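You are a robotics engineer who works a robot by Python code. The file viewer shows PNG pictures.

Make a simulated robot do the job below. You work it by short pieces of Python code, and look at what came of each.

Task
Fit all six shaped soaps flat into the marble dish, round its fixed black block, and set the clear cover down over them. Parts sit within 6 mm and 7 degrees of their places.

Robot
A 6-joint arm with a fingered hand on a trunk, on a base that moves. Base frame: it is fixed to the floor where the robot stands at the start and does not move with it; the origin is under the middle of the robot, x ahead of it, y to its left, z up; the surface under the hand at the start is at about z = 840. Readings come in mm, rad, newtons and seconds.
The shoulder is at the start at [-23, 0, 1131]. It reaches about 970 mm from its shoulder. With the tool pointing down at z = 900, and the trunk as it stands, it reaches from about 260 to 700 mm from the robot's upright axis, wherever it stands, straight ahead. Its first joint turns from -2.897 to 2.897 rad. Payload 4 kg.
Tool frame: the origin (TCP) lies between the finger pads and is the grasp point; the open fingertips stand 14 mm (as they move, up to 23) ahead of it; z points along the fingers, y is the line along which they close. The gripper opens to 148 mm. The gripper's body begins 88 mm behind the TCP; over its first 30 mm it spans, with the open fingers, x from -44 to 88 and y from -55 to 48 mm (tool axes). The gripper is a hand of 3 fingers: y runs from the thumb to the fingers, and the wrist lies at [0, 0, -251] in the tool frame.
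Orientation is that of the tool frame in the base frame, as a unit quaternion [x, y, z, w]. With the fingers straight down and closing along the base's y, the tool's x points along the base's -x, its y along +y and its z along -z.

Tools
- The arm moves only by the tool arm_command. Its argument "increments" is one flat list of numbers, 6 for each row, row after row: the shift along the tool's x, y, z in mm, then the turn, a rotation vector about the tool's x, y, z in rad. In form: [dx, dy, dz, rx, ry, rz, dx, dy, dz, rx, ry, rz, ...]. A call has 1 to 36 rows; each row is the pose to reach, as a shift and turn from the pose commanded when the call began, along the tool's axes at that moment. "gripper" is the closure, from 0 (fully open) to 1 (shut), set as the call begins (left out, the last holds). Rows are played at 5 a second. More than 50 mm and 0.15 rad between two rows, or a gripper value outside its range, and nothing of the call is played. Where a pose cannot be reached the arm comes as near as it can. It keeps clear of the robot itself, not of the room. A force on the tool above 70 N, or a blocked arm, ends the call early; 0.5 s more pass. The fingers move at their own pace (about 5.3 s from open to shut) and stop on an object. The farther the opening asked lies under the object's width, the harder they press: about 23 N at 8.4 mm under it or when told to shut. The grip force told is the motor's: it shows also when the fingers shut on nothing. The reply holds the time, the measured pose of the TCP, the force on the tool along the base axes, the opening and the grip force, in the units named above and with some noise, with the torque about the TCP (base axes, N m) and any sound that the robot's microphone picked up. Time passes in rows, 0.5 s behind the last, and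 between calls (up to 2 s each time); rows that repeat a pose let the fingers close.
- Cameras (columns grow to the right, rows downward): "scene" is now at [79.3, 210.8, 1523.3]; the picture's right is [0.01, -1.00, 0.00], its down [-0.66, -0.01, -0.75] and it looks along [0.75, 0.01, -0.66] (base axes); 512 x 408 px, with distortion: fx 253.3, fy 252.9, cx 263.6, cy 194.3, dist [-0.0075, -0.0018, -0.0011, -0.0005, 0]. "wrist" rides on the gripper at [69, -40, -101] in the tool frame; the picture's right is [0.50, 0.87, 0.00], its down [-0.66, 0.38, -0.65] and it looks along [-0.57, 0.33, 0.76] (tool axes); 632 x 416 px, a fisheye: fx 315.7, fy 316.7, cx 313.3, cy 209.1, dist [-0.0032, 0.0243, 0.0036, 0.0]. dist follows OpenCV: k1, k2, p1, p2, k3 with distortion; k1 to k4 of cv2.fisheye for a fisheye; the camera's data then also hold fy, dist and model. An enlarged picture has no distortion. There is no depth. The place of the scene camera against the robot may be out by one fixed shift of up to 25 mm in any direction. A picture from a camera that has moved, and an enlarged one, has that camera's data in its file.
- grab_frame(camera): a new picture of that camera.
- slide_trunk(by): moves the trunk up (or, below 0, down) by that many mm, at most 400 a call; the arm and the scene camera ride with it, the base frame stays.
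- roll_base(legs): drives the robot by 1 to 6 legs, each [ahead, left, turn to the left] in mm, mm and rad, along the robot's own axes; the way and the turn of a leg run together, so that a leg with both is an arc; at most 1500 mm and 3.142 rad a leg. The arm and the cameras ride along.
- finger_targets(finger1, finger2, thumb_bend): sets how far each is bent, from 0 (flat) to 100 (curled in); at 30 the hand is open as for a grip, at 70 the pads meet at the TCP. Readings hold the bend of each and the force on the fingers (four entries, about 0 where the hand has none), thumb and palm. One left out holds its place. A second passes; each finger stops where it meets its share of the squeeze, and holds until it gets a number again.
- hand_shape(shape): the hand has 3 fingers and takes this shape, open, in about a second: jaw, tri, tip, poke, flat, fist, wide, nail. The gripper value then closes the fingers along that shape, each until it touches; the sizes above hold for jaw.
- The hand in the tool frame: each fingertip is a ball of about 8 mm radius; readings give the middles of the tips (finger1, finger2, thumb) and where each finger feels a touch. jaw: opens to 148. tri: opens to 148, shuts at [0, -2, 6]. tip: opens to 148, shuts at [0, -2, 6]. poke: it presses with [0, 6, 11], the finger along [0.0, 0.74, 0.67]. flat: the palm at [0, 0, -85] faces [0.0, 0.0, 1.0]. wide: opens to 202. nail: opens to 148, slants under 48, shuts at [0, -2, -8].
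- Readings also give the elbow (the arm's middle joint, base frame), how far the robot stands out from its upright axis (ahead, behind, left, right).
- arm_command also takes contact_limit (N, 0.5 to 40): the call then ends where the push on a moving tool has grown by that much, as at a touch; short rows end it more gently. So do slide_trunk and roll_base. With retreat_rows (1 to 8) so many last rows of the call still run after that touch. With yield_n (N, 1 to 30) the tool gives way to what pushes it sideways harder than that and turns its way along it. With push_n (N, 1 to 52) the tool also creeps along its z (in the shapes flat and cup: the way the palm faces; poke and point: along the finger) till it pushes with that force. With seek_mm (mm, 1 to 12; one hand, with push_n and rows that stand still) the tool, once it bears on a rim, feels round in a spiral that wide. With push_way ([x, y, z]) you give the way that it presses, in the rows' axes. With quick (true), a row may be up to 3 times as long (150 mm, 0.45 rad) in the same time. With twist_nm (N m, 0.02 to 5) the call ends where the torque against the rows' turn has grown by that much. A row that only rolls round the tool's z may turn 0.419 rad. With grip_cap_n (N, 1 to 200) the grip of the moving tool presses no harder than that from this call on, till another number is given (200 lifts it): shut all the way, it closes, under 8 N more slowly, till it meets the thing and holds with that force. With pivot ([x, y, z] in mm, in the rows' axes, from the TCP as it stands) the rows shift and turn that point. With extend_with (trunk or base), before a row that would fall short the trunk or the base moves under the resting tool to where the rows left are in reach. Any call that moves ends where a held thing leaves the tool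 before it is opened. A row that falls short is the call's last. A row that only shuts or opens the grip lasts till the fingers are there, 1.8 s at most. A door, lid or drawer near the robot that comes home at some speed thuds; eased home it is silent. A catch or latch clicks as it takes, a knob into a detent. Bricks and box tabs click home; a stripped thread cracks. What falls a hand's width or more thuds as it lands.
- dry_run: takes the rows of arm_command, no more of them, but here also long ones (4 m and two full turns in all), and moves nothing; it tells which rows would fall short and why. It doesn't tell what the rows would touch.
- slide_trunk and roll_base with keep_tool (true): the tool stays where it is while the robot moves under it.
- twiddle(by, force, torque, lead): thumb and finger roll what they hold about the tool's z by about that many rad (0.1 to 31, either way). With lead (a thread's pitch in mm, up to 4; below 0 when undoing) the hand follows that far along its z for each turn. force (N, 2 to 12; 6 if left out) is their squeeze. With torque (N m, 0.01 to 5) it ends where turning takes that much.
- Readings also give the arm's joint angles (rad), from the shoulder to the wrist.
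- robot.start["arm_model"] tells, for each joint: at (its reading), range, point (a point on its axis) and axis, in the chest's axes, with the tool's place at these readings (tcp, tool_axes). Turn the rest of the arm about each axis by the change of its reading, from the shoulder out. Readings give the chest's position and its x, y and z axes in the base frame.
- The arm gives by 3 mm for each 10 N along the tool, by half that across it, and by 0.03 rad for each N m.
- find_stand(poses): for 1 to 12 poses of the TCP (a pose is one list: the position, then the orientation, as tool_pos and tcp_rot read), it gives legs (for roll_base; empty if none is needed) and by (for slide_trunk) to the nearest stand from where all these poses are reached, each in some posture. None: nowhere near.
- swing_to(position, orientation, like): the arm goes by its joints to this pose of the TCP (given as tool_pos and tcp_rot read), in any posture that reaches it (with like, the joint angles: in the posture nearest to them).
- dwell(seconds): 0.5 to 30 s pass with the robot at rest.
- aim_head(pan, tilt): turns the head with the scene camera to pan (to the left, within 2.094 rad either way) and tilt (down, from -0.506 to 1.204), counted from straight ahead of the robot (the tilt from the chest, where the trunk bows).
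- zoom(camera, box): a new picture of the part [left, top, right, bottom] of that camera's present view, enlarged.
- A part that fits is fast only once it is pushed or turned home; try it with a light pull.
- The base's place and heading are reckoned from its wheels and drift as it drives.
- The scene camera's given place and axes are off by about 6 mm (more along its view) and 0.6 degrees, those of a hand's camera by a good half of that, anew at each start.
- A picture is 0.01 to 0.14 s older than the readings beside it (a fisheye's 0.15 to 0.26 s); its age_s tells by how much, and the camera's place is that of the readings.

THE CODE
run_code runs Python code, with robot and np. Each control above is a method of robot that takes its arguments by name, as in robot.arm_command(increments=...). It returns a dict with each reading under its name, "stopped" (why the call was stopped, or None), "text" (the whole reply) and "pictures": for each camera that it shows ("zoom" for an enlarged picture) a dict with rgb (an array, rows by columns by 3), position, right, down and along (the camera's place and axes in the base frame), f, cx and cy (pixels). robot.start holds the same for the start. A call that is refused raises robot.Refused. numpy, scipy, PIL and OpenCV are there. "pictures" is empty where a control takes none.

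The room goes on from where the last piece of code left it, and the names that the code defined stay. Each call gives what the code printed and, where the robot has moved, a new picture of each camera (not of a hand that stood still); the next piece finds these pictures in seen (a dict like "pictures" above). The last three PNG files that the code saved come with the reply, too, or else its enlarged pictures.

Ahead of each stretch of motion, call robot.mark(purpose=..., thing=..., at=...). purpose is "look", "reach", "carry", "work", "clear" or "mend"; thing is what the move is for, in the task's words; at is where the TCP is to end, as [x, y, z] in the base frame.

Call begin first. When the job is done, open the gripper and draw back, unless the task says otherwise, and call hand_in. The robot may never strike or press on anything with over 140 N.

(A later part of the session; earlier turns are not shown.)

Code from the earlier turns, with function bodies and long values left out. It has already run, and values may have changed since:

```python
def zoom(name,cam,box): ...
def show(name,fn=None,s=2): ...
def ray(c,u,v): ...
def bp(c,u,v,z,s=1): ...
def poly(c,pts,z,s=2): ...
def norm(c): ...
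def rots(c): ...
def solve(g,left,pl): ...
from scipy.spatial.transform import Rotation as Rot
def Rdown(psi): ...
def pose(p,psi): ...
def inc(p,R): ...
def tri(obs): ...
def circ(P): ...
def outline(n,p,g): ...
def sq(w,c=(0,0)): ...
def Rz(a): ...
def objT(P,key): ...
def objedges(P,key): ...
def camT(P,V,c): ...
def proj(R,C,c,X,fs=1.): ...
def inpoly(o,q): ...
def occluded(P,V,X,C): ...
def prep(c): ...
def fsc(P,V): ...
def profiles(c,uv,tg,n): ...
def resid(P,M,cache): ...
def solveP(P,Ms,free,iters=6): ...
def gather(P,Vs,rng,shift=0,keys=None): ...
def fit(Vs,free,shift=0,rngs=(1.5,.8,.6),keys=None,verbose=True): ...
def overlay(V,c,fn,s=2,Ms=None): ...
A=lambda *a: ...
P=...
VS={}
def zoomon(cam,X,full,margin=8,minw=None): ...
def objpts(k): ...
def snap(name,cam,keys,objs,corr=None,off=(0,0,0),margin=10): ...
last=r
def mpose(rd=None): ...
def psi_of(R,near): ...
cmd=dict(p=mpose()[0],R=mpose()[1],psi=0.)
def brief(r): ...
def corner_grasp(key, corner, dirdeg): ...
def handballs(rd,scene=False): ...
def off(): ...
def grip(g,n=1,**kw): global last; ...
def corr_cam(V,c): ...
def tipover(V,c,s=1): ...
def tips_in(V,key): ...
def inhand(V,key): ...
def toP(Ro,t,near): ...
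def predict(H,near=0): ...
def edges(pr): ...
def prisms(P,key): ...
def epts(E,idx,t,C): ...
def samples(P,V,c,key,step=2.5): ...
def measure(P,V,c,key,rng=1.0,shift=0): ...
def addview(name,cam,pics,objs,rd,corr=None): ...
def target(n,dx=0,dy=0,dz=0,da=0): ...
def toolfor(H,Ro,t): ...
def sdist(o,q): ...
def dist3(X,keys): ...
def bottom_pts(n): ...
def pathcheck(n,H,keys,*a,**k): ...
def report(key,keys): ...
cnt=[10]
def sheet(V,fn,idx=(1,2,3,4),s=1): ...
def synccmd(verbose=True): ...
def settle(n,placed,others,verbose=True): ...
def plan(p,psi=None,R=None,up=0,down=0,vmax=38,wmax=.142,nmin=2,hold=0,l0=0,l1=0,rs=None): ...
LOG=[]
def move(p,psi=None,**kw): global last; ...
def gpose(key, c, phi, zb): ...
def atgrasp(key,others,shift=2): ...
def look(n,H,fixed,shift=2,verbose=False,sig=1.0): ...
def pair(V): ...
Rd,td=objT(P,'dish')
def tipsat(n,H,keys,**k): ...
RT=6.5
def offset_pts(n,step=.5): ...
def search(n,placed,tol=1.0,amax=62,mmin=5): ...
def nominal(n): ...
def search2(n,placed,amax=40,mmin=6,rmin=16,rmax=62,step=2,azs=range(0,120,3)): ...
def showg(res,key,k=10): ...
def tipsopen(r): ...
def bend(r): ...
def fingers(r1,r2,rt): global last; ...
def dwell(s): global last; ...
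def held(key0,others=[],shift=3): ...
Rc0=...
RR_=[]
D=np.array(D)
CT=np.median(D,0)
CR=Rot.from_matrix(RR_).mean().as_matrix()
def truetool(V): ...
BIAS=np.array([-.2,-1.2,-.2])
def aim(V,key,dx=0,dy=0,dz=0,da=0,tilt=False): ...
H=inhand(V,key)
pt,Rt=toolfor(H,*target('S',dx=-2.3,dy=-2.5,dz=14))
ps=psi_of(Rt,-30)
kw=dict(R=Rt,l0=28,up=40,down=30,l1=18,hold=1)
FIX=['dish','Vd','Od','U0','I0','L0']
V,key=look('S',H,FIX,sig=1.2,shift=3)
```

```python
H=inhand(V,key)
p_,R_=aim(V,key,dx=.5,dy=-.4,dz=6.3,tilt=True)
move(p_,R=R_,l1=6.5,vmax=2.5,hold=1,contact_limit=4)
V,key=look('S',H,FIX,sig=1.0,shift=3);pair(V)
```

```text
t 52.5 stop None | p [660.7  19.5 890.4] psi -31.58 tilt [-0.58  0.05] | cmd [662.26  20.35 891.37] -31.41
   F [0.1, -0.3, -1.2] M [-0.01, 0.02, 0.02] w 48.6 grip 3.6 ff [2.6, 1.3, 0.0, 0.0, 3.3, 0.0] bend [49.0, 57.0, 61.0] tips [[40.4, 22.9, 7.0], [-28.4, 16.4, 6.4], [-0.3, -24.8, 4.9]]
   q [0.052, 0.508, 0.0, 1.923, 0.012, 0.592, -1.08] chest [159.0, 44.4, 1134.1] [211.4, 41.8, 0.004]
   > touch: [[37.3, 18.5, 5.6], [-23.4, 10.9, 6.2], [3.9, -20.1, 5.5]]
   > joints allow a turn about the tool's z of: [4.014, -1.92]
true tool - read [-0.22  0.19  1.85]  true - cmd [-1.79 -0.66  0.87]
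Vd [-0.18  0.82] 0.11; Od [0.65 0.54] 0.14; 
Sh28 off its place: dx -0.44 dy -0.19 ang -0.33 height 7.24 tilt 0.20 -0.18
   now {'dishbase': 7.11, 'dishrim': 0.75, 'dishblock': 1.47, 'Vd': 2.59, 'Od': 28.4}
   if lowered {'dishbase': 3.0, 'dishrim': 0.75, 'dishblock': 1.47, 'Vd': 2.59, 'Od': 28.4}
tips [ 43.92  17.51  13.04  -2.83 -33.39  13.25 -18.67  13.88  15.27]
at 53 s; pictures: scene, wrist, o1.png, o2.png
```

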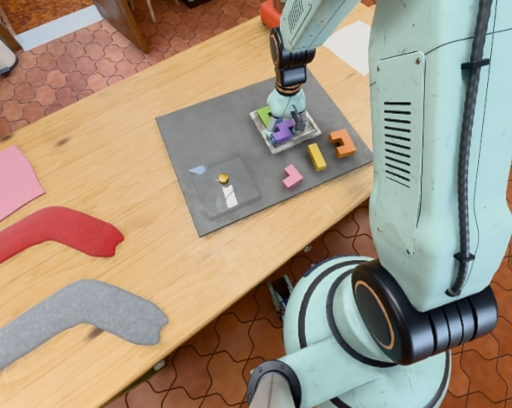

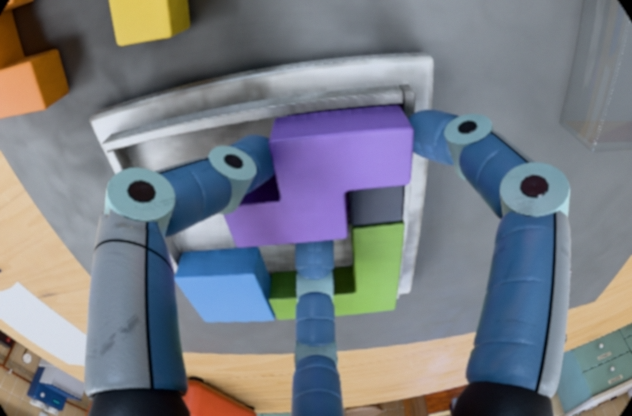

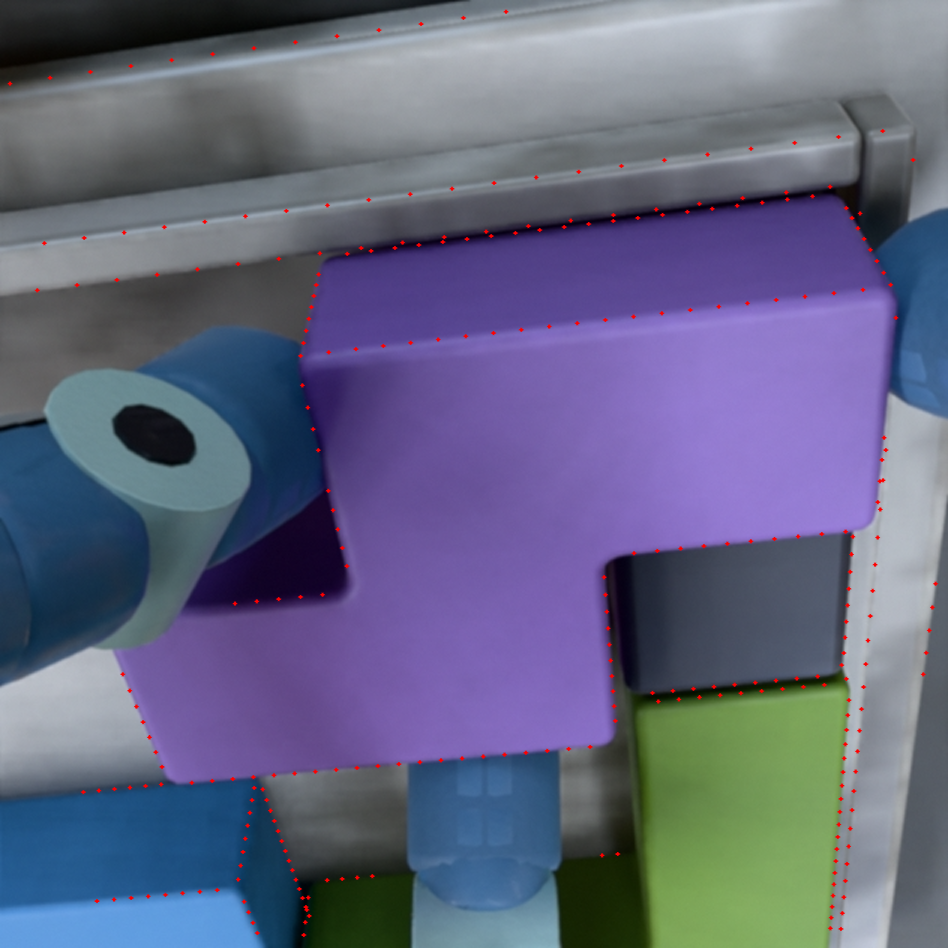

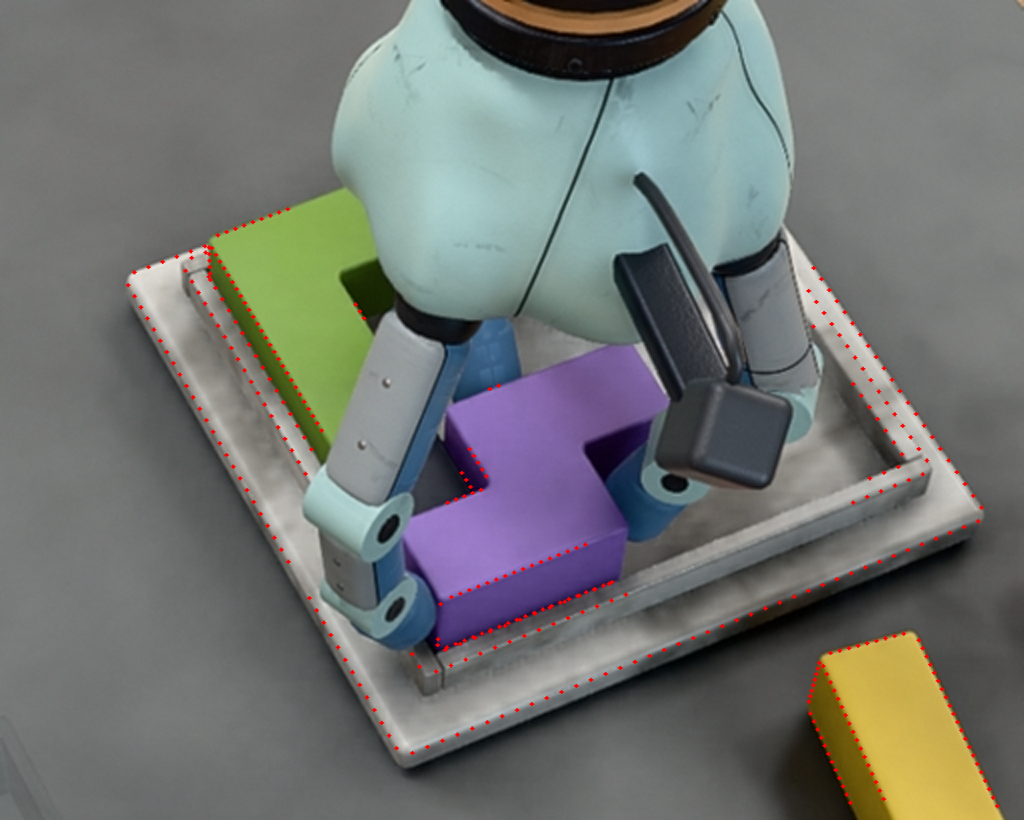

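```python
move(cmd['p']+Rd@[.2,1.5,-1.0],nmin=1)
robot.mark(purpose='clear',thing='purple S-shaped soap',at=[float(cmd['p'][0]),float(cmd['p'][1]),915.])
fingers(56,46,46)
V,S=settle('S',['Vd','Od'],['U0','I0','L0'],verbose=False);V['S']=S;pair(V)
```

```text
t 53.1 stop None | p [660.7  20.8 889.9] psi -31.58 tilt [-0.5 -0.1] | cmd [662.31  21.86 890.37] -31.41
   F [0.0, -1.6, -0.4] M [-0.04, 0.0, 0.03] w 48.6 grip 3.9 ff [2.2, 1.4, 0.0, 0.0, 3.9, 0.0] bend [49.0, 57.0, 61.0] tips [[40.4, 22.9, 7.0], [-28.0, 14.9, 5.7], [-0.3, -24.8, 4.9]]
   q [0.051, 0.511, 0.0, 1.922, 0.01, 0.59, -1.077] chest [159.0, 44.3, 1134.1] [211.4, 41.8, 0.004]
   > touch: [[36.8, 17.7, 6.2], [-22.3, 11.1, 5.6], [4.2, -19.8, 5.7]]
   > joints allow a turn about the tool's z of: [4.014, -1.92]
t 54.3 stop None | p [660.5  21.2 890. ] psi -31.58 tilt [-0.5 -0.1] | cmd [662.31  21.86 890.37] -31.41
   F [-0.3, 0.4, -0.7] M [0.02, 0.0, -0.01] w 65.7 grip 0.1 ff [0.0, 0.1, 0.0, 0.0, 0.0, 0.1] bend [44.0, 52.0, 55.0] tips [[47.5, 27.3, 7.1], [-34.6, 20.3, 6.3], [0.3, -37.6, 6.0]]
   q [0.049, 0.511, 0.0, 1.922, 0.01, 0.59, -1.077] chest [158.9, 44.4, 1134.1] [211.4, 41.8, 0.004]
   > mean force: [0.17, -0.34, -0.11]
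   r [54.8, 40.1, 37.6]
Vd off its place: dx -0.23 dy 0.75 ang 0.02 height 0.00 tilt 0.00 0.00
   now {'dishbase': 0.0, 'dishrim': 0.5, 'dishblock': 1.04, 'Od': 1.57, 'Sd': 1.97}
   if lowered {'dishbase': 3.0, 'dishrim': 0.5, 'dishblock': 1.04, 'Od': 1.57, 'Sd': 1.97}
Od off its place: dx 0.73 dy 0.31 ang 0.08 height 0.00 tilt 0.00 0.00
   now {'dishbase': 0.0, 'dishrim': 0.5, 'dishblock': 59.94, 'Vd': 1.58, 'Sd': 28.68}
   if lowered {'dishbase': 3.0, 'dishrim': 0.5, 'dishblock': 59.94, 'Vd': 1.58, 'Sd': 28.68}
Sd off its place: dx -0.73 dy 0.81 ang -0.08 height 0.00 tilt 0.00 0.00
   now {'dishbase': 0.0, 'dishrim': 0.41, 'dishblock': 0.47, 'Vd': 1.97, 'Od': 28.68}
   if lowered {'dishbase': 3.0, 'dishrim': 0.41, 'dishblock': 0.47, 'Vd': 1.97, 'Od': 28.68}
at 54 s; pictures: scene, wrist, o1.png, o2.png
```

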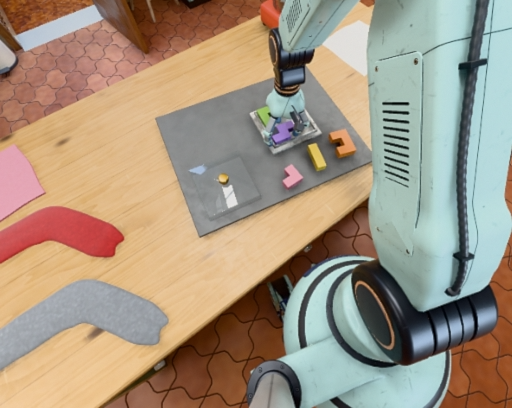

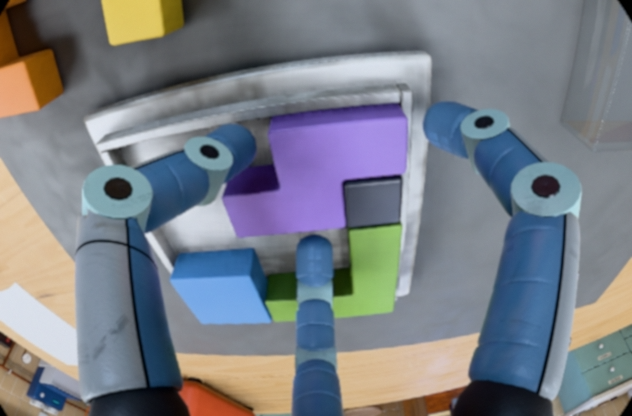

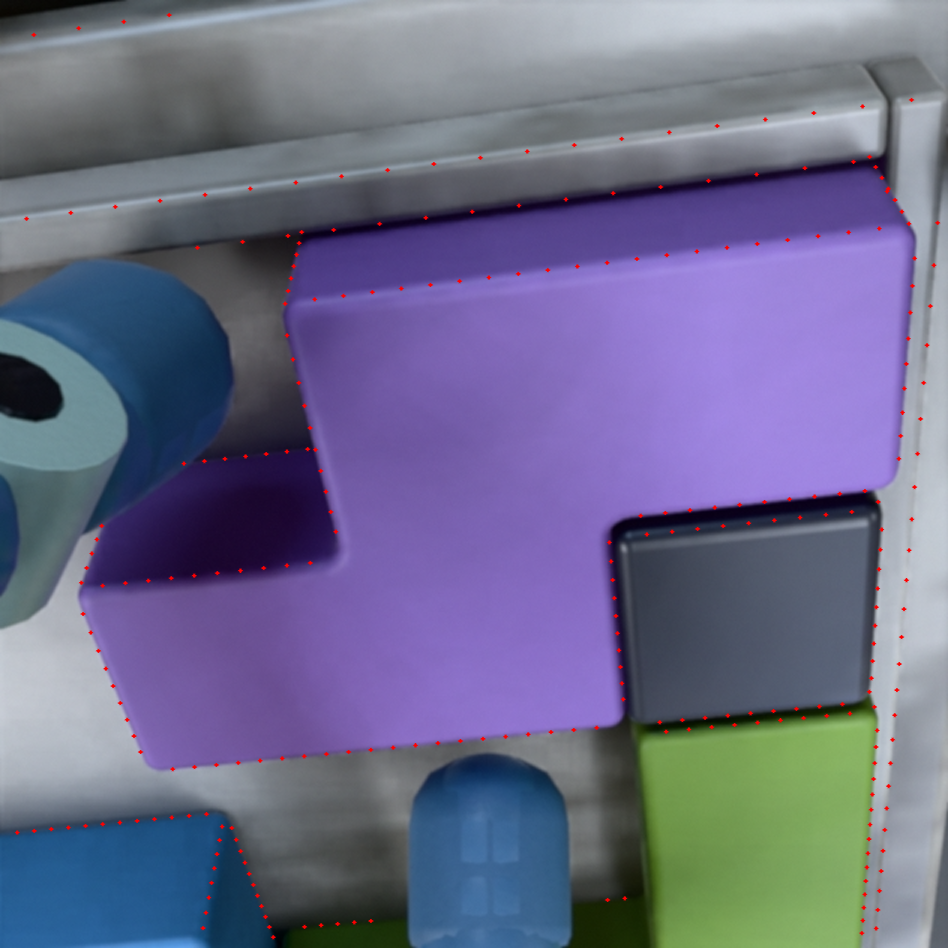

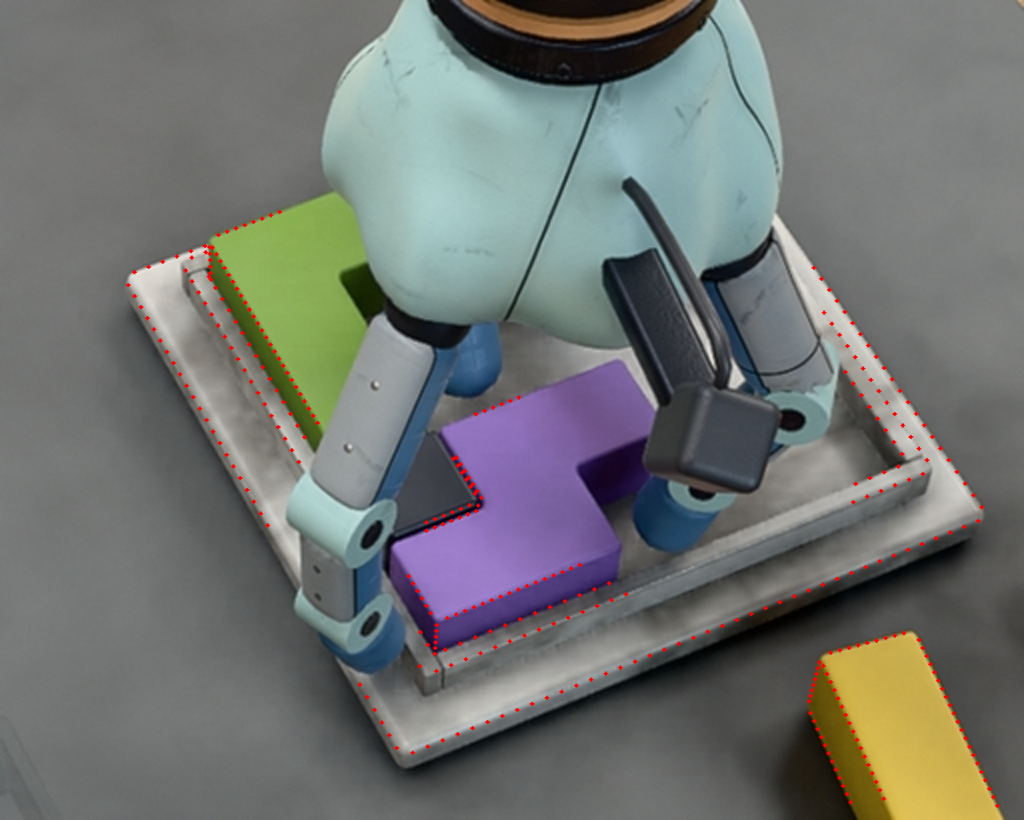

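```python
BIAS=np.array([-.8,-1.0,0])
pg,ps=gpose('U0',(2.5,2),294,14.3);print(pg,ps)
kw=dict(l0=18,up=22,down=30,l1=30,hold=1)
pathcheck(None,None,['dish','Vd','Od','Sd','I0'],pg,ps,**kw)
robot.mark(purpose='reach',thing='orange U-shaped soap',at=[float(x) for x in pg])
kw=dict(l0=18,up=22,down=25,l1=6)
move(pg-BIAS+[0,0,24],ps,**kw)
rr=[float(np.hypot(*t[:2])) for t in last['fingertips']];print(rr)
assert rr[0]>53 and rr[1]>44 and rr[2]>44
move(pg-BIAS,ps,hold=1)
def atgrasp(key,others,shift=3):
    cnt[0]+=1;V=snap('w%d'%cnt[0],'wrist',[key]+others,[key]+others)
    fit([V],['c_'+V['name']],shift=shift,verbose=False);p=truetool(V)[0];Ro,t=objT(P,key)
    print('true-cmd',p-cmd['p'],'centre in piece',Ro.T@(p-t));T=tips_in(V,key);print(T)
    c=(Ro.T@(p-t))[:2];o=outline(key[0],26,1.15);rc=[]
    for x in T:
        u=(x[:2]-c)/np.linalg.norm(x[:2]-c);r=np.arange(np.linalg.norm(x[:2]-c),0,-.1);rc.append(float(r[np.argmax(sdist(o,c+np.outer(r,u))<RT)]))
    print('contact radii',np.array(rc));V['rc']=np.array(rc);return V
V=atgrasp('U0',['dish','I0','Od'])
overlay(V,V['pics'][0],'o1.png',1.2);
```

```text
[ 579.42 -129.03  873.11] 20.845617076798987
14 rows; piece  tip centres {'dishbase': 19.72, 'dishrim': 12.16, 'dishblock': 22.98, 'Vd': 16.15, 'Od': 39.07, 'Sd': 14.23, 'I0': 41.71}
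t 57.2 stop None | p [ 579.2 -126.5  895.8] psi 20.73 tilt [0.3  0.29] | cmd [ 580.22 -128.03  897.11] 20.85
   F [0.4, -0.4, -0.1] M [0.02, 0.03, 0.0] w 74.0 grip 0.1 ff [0.1, 0.1, 0.0, 0.0, 0.0, 0.0] bend [44.0, 49.0, 49.0] tips [[48.5, 28.2, 6.2], [-41.4, 22.3, 6.5], [0.3, -47.4, 5.4]]
   q [0.422, 0.428, 0.0, 2.098, 0.119, 0.501, -2.456] chest [158.9, 44.4, 1134.1] [211.4, 41.8, 0.004]
   > joints allow a turn about the tool's z of: [5.411, -0.524]
[56.10249548816879, 47.02393007820592, 47.40094935758143]
t 58.3 stop None | p [ 579.3 -127.5  873.3] psi 20.73 tilt [0.3  0.29] | cmd [ 580.22 -128.03  873.11] 20.85
   F [0.5, 0.2, -0.8] M [0.0, 0.01, -0.02] w 74.0 grip 0.2 ff [0.0, 0.1, 0.1, 0.0, 0.0, 0.0] bend [44.0, 49.0, 49.0] tips [[48.5, 28.2, 6.2], [-41.4, 22.3, 6.5], [0.3, -47.4, 5.4]]
   q [0.419, 0.482, 0.0, 2.093, 0.129, 0.452, -2.464] chest [158.9, 44.4, 1134.1] [211.4, 41.8, 0.004]
   > joints allow a turn about the tool's z of: [5.411, -0.524]
true-cmd [-0.01  1.07  2.12] centre in piece [ 3.17  4.11 22.42]
[[-52.56  10.3   16.01]
 [ 32.04  41.29  16.22]
 [ 22.1  -39.33  16.9 ]]
contact radii [48.38 35.16 39.29]
at 58 s; pictures: scene, wrist, o1.png
```

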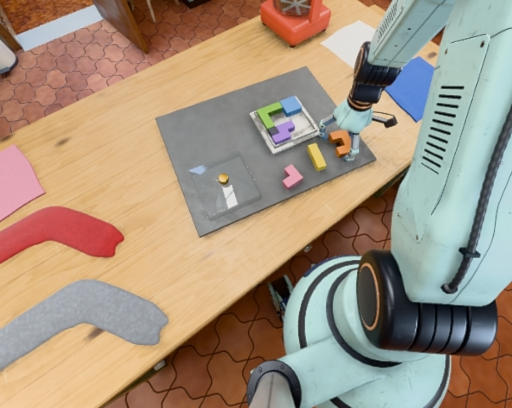

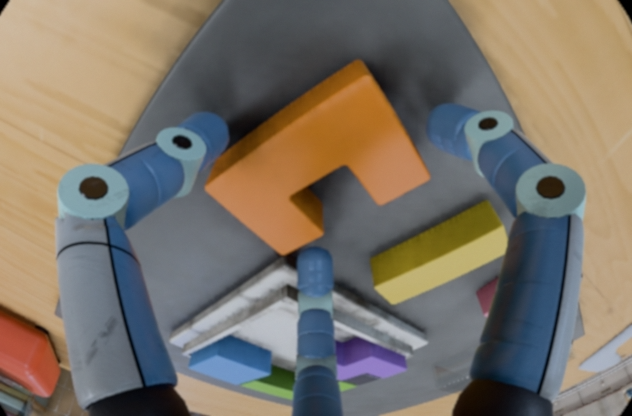

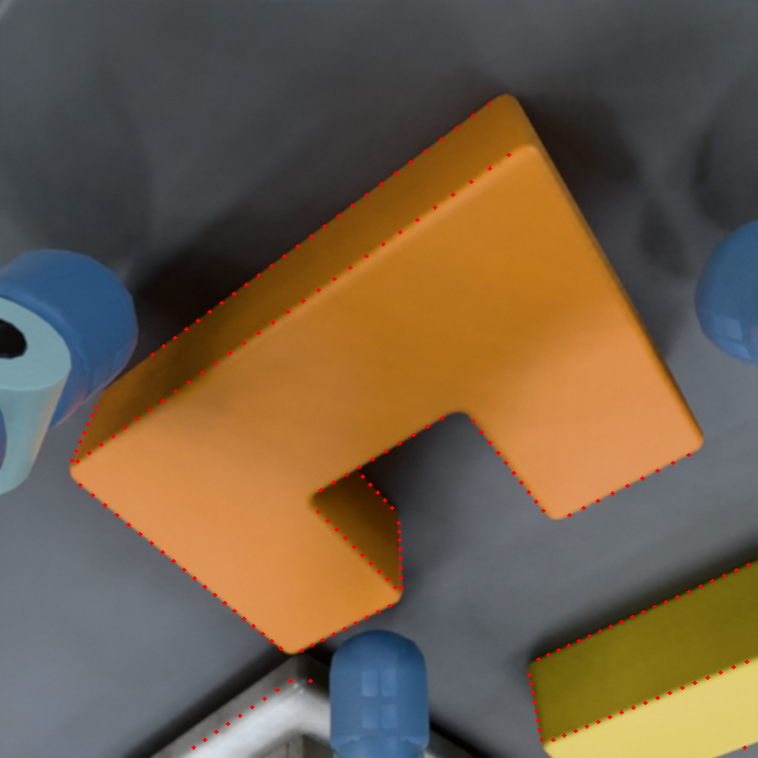

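```python
move(cmd['p']+[0,0,-2.3],nmin=1)
fingers(*(V['rc']-3.0))
if min(last['finger forces'][i] for i in (0,1,4))<1.8:dwell(.6)
V,key=held('U0',['dish','I0','Od'])
overlay(V,V['pics'][0],'o1.png',1.2);
```

```text
t 58.9 stop None | p [ 581.3 -129.2  870.5] psi 20.73 tilt [0.3  0.29] | cmd [ 580.22 -128.03  870.81] 20.85
   F [-0.3, -1.4, -0.3] M [0.0, 0.02, -0.01] w 74.0 grip 0.1 ff [0.0, 0.0, 0.1, 0.0, 0.0, 0.1] bend [44.0, 49.0, 49.0] tips [[48.5, 28.2, 6.2], [-41.4, 22.3, 6.5], [0.3, -47.4, 5.4]]
   q [0.421, 0.487, 0.0, 2.093, 0.133, 0.445, -2.468] chest [158.9, 44.3, 1134.1] [211.4, 41.8, 0.004]
   > joints allow a turn about the tool's z of: [5.411, -0.524]
t 60.1 stop None | p [ 581.1 -129.   870.5] psi 20.73 tilt [0.3  0.29] | cmd [ 580.22 -128.03  870.81] 20.85
   F [-0.7, -0.9, 1.0] M [0.02, 0.0, -0.03] w 60.0 grip 0.8 ff [0.4, 0.5, 0.1, 0.0, 0.4, 0.0] bend [48.0, 54.0, 54.0] tips [[41.9, 23.5, 6.6], [-32.6, 19.4, 6.2], [0.0, -38.0, 6.0]]
   q [0.421, 0.487, 0.0, 2.094, 0.133, 0.445, -2.468] chest [158.9, 44.4, 1134.1] [211.4, 41.8, 0.004]
   > mean force: [-0.08, 0.11, 0.11]
   > touch: [-, [-29.8, 12.5, 6.0], [-2.8, -31.4, 6.3]]
   r [48.0, 37.9, 38.0]
t 60.7 stop None | p [ 581.2 -129.   870.5] psi 20.73 tilt [0.3  0.29] | cmd [ 580.22 -128.03  870.81] 20.85
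   F [0.4, 0.0, 0.4] M [0.02, 0.06, 0.04] w 59.3 grip 2.4 ff [0.6, 1.9, 0.0, 0.1, 1.6, 0.1] bend [49.0, 55.0, 53.0] tips [[40.6, 23.6, 5.7], [-30.8, 18.0, 5.9], [0.0, -38.0, 6.0]]
   q [0.421, 0.487, 0.0, 2.094, 0.133, 0.445, -2.47] chest [158.9, 44.4, 1134.1] [211.4, 41.8, 0.004]
   > mean force: [0.41, 0.03, 0.24]
   > touch: [[34.8, 21.5, 5.9], [-29.9, 12.1, 6.0], [-3.1, -32.1, 6.4]]
   r [47.0, 35.7, 38.0]
true-cmd [-0.48  0.31  0.09]
Ug31 [ 577.7  -130.86   -2.61  853.11   -0.11   -0.01] +- [0.17 0.17 0.22 0.23 0.26 0.26]
w31/Ug31 n124 0.03
[[-44.71   8.79  11.9 ]
 [ 23.06  31.97  12.16]
 [ 17.   -31.65  11.65]]
at 61 s; pictures: scene, wrist, o1.png
```

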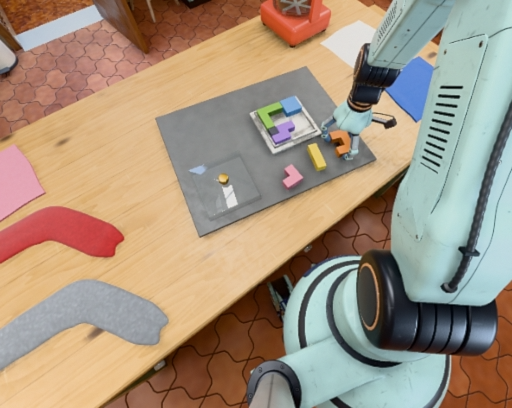

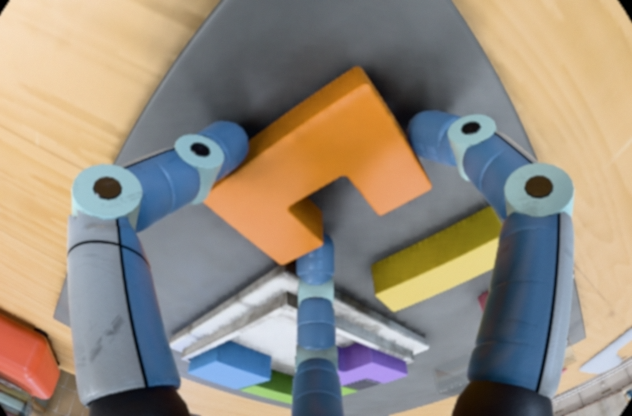

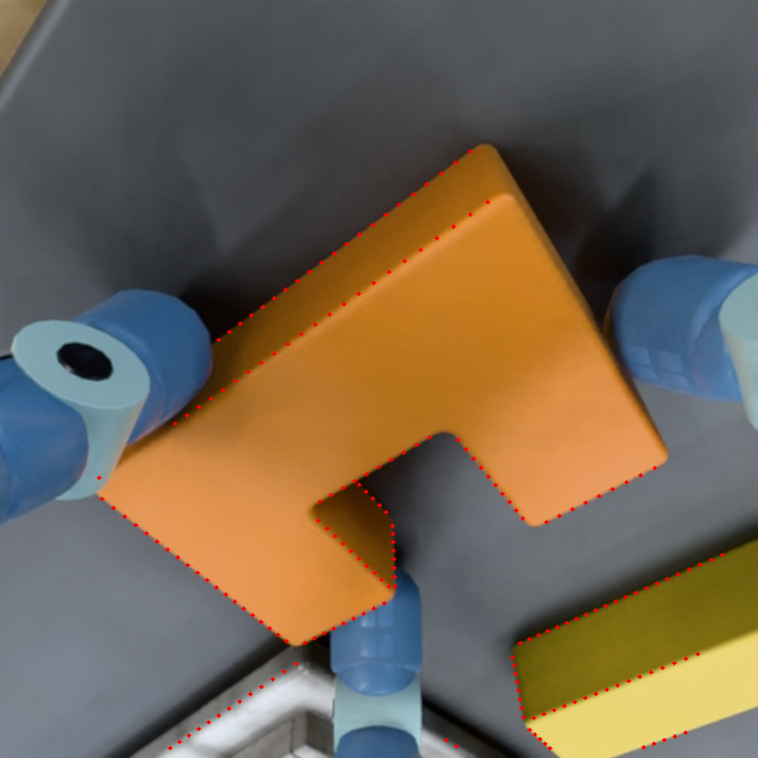

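```python
fingers(45.4-2.6,32.2-.8,36.3-1.4)
V,key=held(key,['dish','I0','Od'])
H=inhand(V,key)
pt,Rt=toolfor(H,*target('U',dx=-.7,dy=-3.5,dz=26));ps=psi_of(Rt,30);print(pt,ps,np.degrees(Rt[:2,2]))
kw=dict(R=Rt,l0=28,up=30,down=20,l1=5,hold=2)
pathcheck('U',H,['dish','Vd','Od','Sd','I0'],pt,ps,**kw)
tipsat('U',H,['dish','Vd','Od','Sd'],dx=-1,dy=2,dz=7)
print(robot.dry_run(increments=plan(pt,ps,**kw)[0])['text'])
```

```text
t 61.6 stop None | p [ 581.2 -129.2  870.7] psi 20.73 tilt [0.3  0.29] | cmd [ 580.22 -128.03  870.81] 20.85
   F [-0.7, -0.6, 0.0] M [-0.05, 0.0, -0.02] w 57.9 grip 5.0 ff [2.1, 2.9, 0.0, 0.0, 3.9, 0.0] bend [49.0, 55.0, 56.0] tips [[40.6, 24.5, 7.4], [-30.8, 18.0, 5.9], [0.1, -37.0, 7.3]]
   q [0.421, 0.487, 0.0, 2.094, 0.131, 0.445, -2.466] chest [158.9, 44.4, 1134.1] [211.4, 41.8, 0.004]
   > mean force: [-0.16, -0.23, 0.24]
   > touch: [[33.7, 20.8, 8.0], [-29.2, 13.5, 6.0], [-1.8, -31.3, 6.7]]
   r [47.4, 35.7, 37.0]
true-cmd [-0.48  0.02  0.41]
Ug32 [ 578.21 -130.73   -3.08  853.18   -0.12    0.03] +- [0.17 0.17 0.22 0.23 0.26 0.26]
w32/Ug32 n122 0.02
[[-45.62   8.78  10.41]
 [ 22.3   31.7   12.41]
 [ 16.29 -31.09  10.67]]
[677.85 -19.51 909.08] 29.75197431995656 [0.3  0.32]
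12 rows; piece {'dishbase': 17.59, 'dishrim': 15.62, 'dishblock': 31.06, 'Vd': 27.87, 'Od': 4.4, 'Sd': 3.75, 'I0': 31.12} tip centres {'dishbase': 26.95, 'dishrim': 26.1, 'dishblock': 30.98, 'Vd': 29.78, 'Od': 28.55, 'Sd': 18.83, 'I0': 42.96}
  tip in dish [-72.62  -2.22  17.41] {'dishbase': 17.41, 'dishrim': 7.41, 'dishblock': 54.18, 'Vd': 73.52, 'Od': 87.6, 'Sd': 18.24}
  tip in dish [-4.7  20.7  19.41] {'dishbase': 19.41, 'dishrim': 45.88, 'dishblock': 21.03, 'Vd': 19.61, 'Od': 38.94, 'Sd': 9.61}
  tip in dish [-10.71 -42.09  17.67] {'dishbase': 17.67, 'dishrim': 24.69, 'dishblock': 81.85, 'Vd': 58.6, 'Od': 25.02, 'Sd': 30.66}
every row is in reach
fingertips at the last pose, as now bent (base frame): [[632.0, -19.0, 901.0], [696.0, 11.0, 903.0], [697.0, -52.0, 902.0]]
at 62 s; pictures: scene, wrist, 343_zoom.png, 344_zoom.png, 345_zoom.png
```

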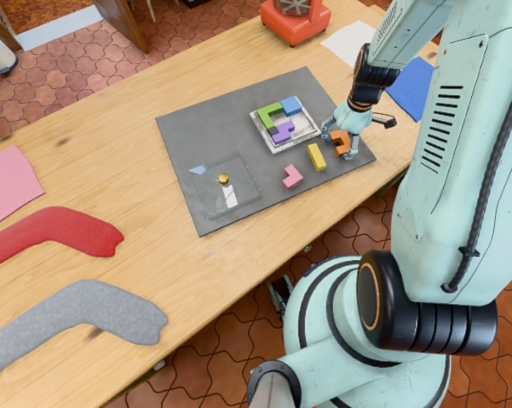

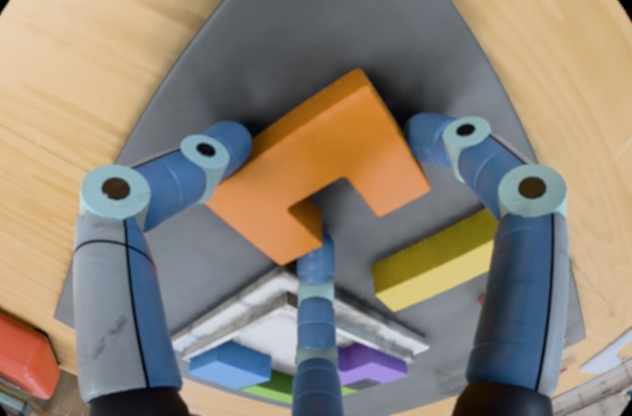

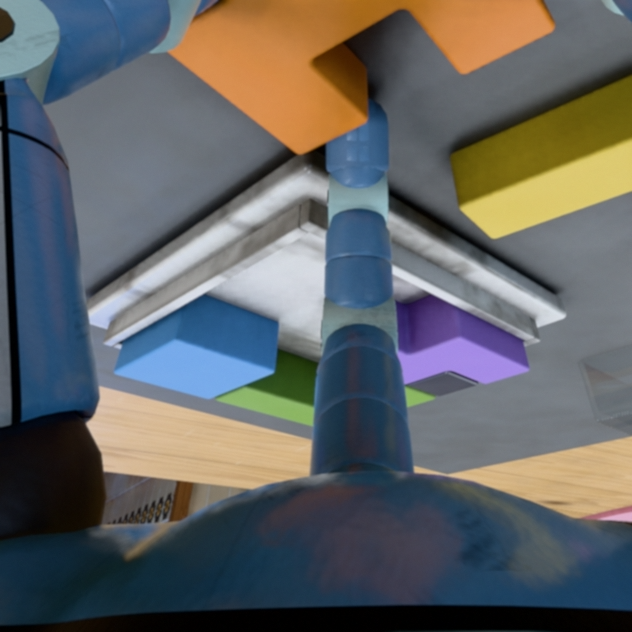

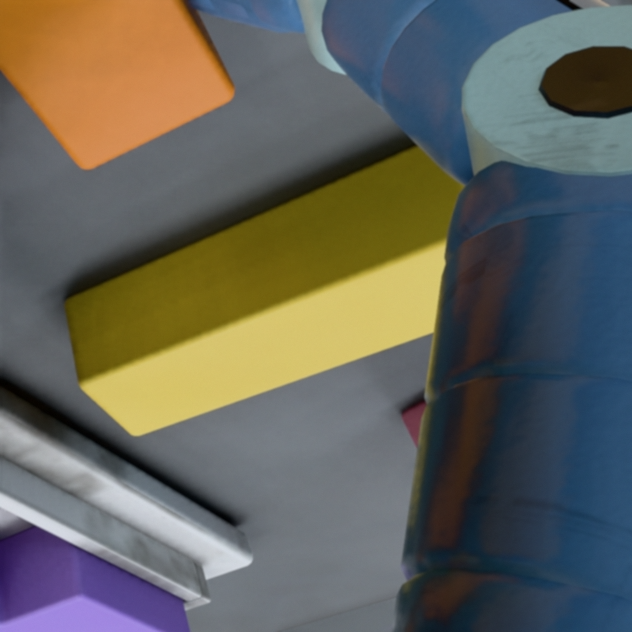

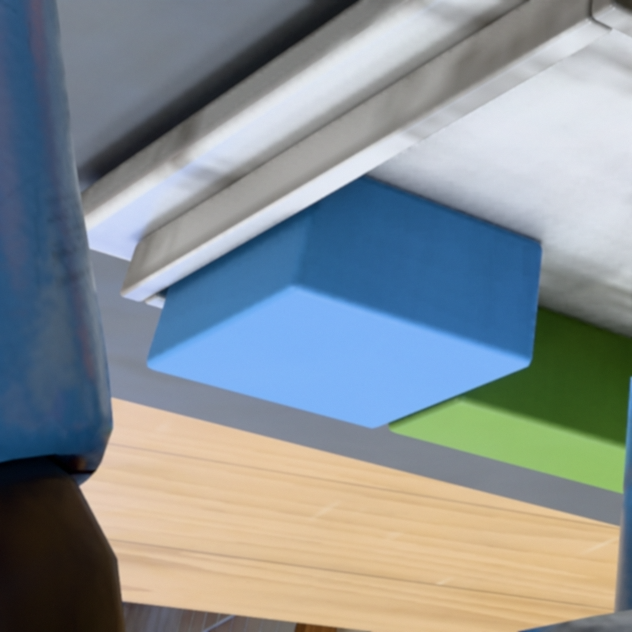

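```python
BIAS=np.array([-.8,-.4,0.2])
robot.mark(purpose='carry',thing='orange U-shaped soap',at=[float(x) for x in toolfor(H,*target('U',dz=7.5))[0]])
move(pt-BIAS,ps,**kw)
FIX=['dish','Vd','Od','Sd','I0','L0']
V,key=look('U',H,FIX,sig=1.0,shift=3,verbose=True);pair(V)
```

```text
t 64.1 stop None | p [676.8 -20.9 907.2] psi 29.55 tilt [0.1 0.5] | cmd [678.65 -19.11 908.88] 29.75
   F [0.2, -0.2, 0.0] M [0.01, -0.03, 0.01] w 57.9 grip 4.3 ff [2.0, 2.9, 0.0, 0.1, 3.5, 0.1] bend [49.0, 55.0, 56.0] tips [[40.6, 24.5, 7.4], [-31.5, 18.4, 5.9], [0.1, -37.0, 7.3]]
   q [0.141, 0.506, 0.0, 1.859, 0.042, 0.648, -2.258] chest [158.9, 44.4, 1134.1] [211.4, 41.8, 0.004]
   > mean force: [0.14, -0.17, -1.27]
   > touch: [[34.3, 20.8, 6.4], [-28.7, 13.3, 6.3], [-2.2, -30.5, 6.9]]
   > joints allow a turn about the tool's z of: [5.236, -0.698]
Uh33 [675.64 -23.44   5.43 888.88   0.31  -0.33] +- [0.12 0.13 0.19 0.15 0.28 0.2 ]
Vd [724.72  26.23  95.99] +- [0.09 0.09 0.12]
Od [745.07 -37.18  95.93] +- [0.5  0.12 0.32]
Sd [659.53  19.48  95.68] +- [0.07 0.09 0.12]
c_w33 [ 0.05  1.28  0.97 -0.05  0.02 -0.07] +- [0.15 0.18 0.07 0.05 0.05 0.04]
c_s33 [-0.04 -0.03 -0.08  0.02 -0.01 -0.01] +- [0.28 0.27 0.27 0.02 0.02 0.03]
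w33/Uh33 n120 0.06; w33/dish n87 0.20; w33/Vd n87 0.07; w33/Od n14 0.01; w33/Sd n45 0.08; w33/dish n112 0.15; w33/Vd n25 0.12; w33/Od n14 0.03; w33/Sd n46 0.08; w33/I0 n12 0.26; w33/dish n38 0.20; w33/Vd n25 0.06; w33/Sd n46 0.06; w33/dish n32 0.07; w33/Vd n64 0.06; w33/Od n14 0.01; w33/dish n14 0.20; w33/Vd n90 0.06; w33/Od n14 0.01; w33/Sd n22 0.05; s33/Uh33 n101 0.07; s33/dish n267 0.09; s33/Vd n103 0.17; s33/Sd n107 0.10; s33/I0 n67 0.03
true tool - read [-0.03 -0.04 -0.05]  true - cmd [-1.88 -1.84 -1.73]
Vd [0.   0.93] 0.09; Od [0.73 0.76] 0.03; Sd [-0.54  0.92] -0.22; 
Uh33 off its place: dx -1.93 dy -4.43 ang -0.47 height 23.85 tilt 0.28 -0.36
   now {'dishbase': 23.49, 'dishrim': 13.1, 'dishblock': 31.81, 'Vd': 28.97, 'Od': 4.13, 'Sd': 1.56}
   if lowered {'dishbase': 3.0, 'dishrim': -0.87, 'dishblock': 31.75, 'Vd': 28.91, 'Od': 3.76, 'Sd': -0.04}
tips [-45.59   8.3   10.9   22.73  32.12  12.38  16.46 -31.34  10.87]
at 64 s; pictures: scene, wrist, o1.png, o2.png
```

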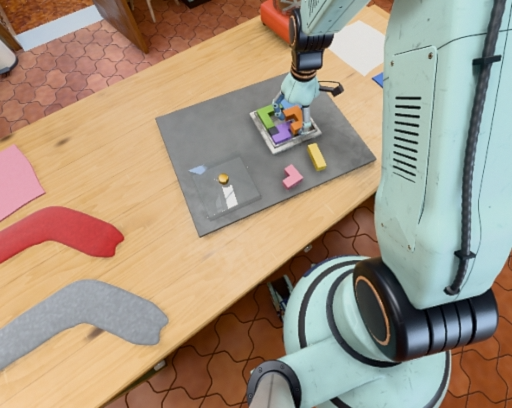

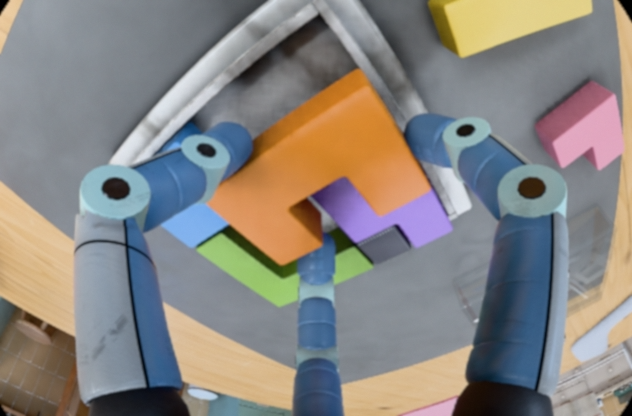

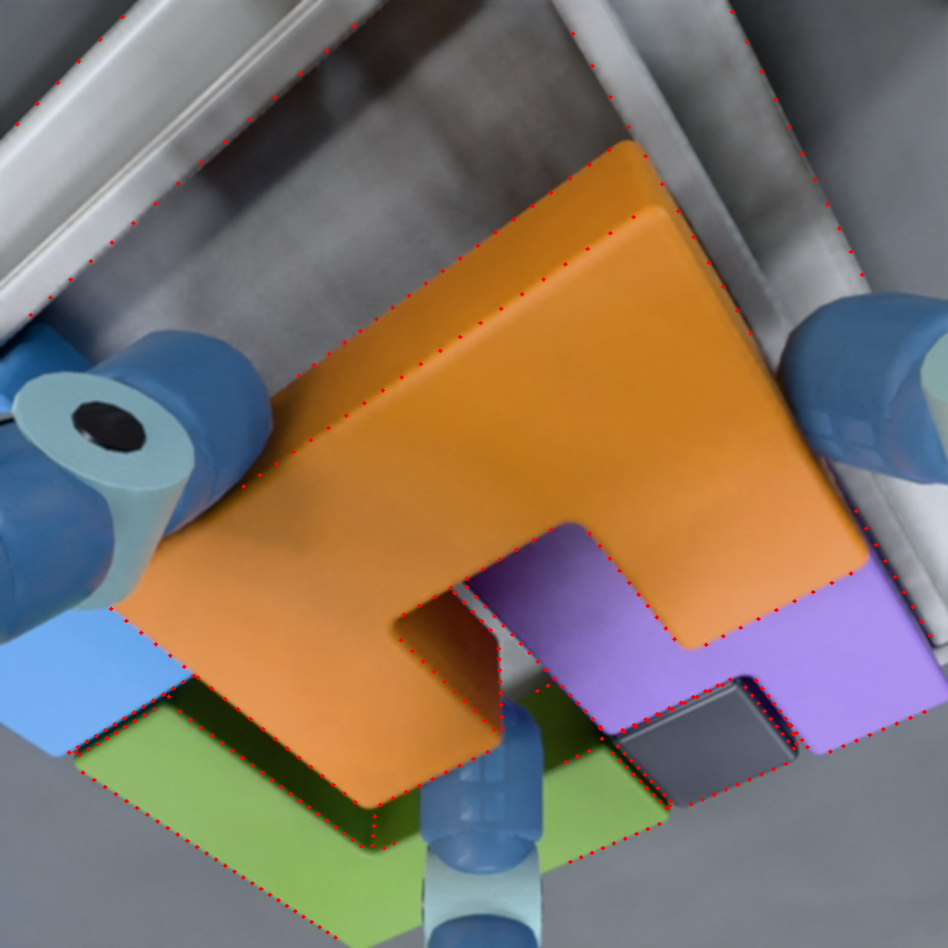

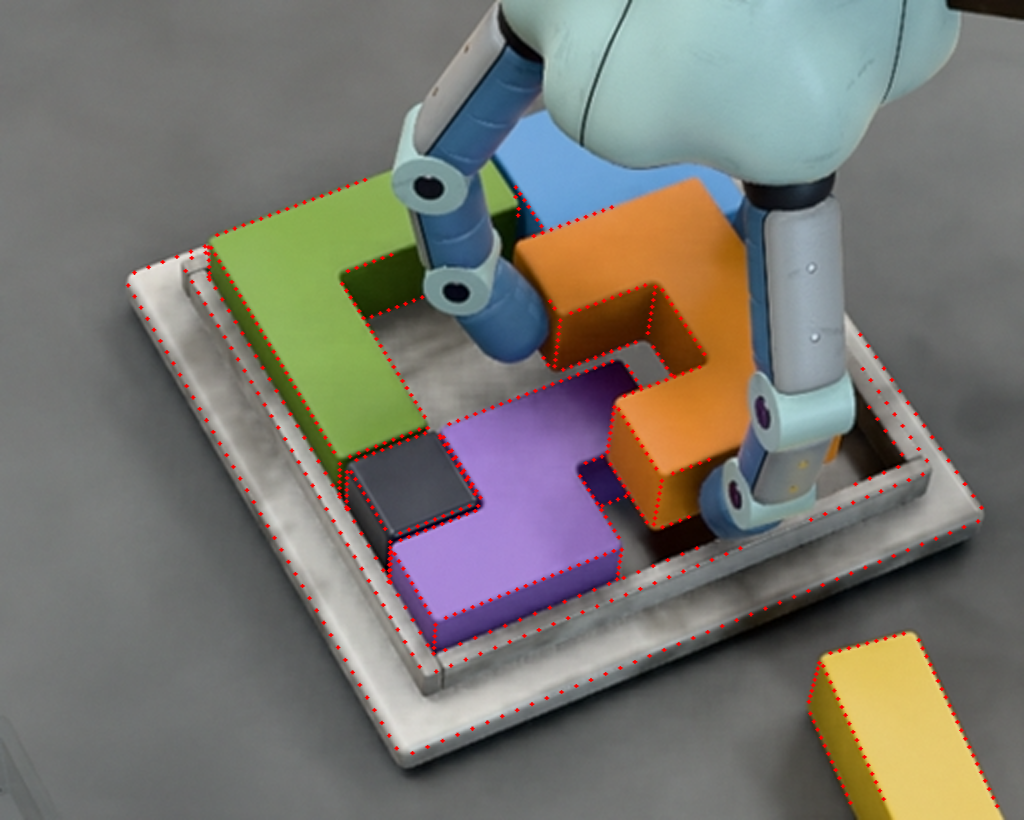

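```python
H=inhand(V,key)
move(cmd['p']+Rd@[.8,1.5,-10.5],R=Rz(.3)@cmd['R'],l1=9.5,vmax=2.5,hold=1,contact_limit=3)
V,key=look('U',H,FIX,sig=1.0,shift=3);pair(V)
```

```text
t 65.6 stop None | p [679.1 -20.9 897.7] psi 30.13 tilt [0.24 0.42] | cmd [679.29 -17.53 898.38] 30.05
   F [-0.5, 0.7, -1.5] M [0.03, 0.01, -0.02] w 57.9 grip 4.3 ff [2.1, 2.9, 0.0, 0.0, 3.5, 0.0] bend [49.0, 55.0, 56.0] tips [[40.6, 24.5, 7.4], [-31.5, 18.4, 5.9], [0.1, -37.0, 7.3]]
   q [0.138, 0.531, 0.0, 1.852, 0.044, 0.63, -2.265] chest [158.9, 44.4, 1134.1] [211.4, 41.8, 0.004]
   > touch: [[34.0, 20.7, 7.1], [-29.2, 12.8, 5.5], [-1.6, -30.2, 6.8]]
   > joints allow a turn about the tool's z of: [5.236, -0.698]
true tool - read [-0.11  1.26 -0.46]  true - cmd [-0.3  -2.1  -1.13]
Vd [-0.08  1.05] 0.22; Od [0.73 0.96] 0.10; Sd [-0.55  0.89] 0.06; 
Uh34 off its place: dx 0.50 dy -3.24 ang 0.15 height 13.79 tilt 0.39 -0.49
   now {'dishbase': 13.29, 'dishrim': 3.42, 'dishblock': 30.54, 'Vd': 26.71, 'Od': 1.32, 'Sd': 0.15}
   if lowered {'dishbase': 3.0, 'dishrim': 1.7, 'dishblock': 30.54, 'Vd': 26.71, 'Od': 1.32, 'Sd': 0.15}
tips [-45.63   8.19  11.14  22.7   32.02  12.43  16.42 -31.45  11.07]
at 66 s; pictures: scene, wrist, o1.png, o2.png
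```

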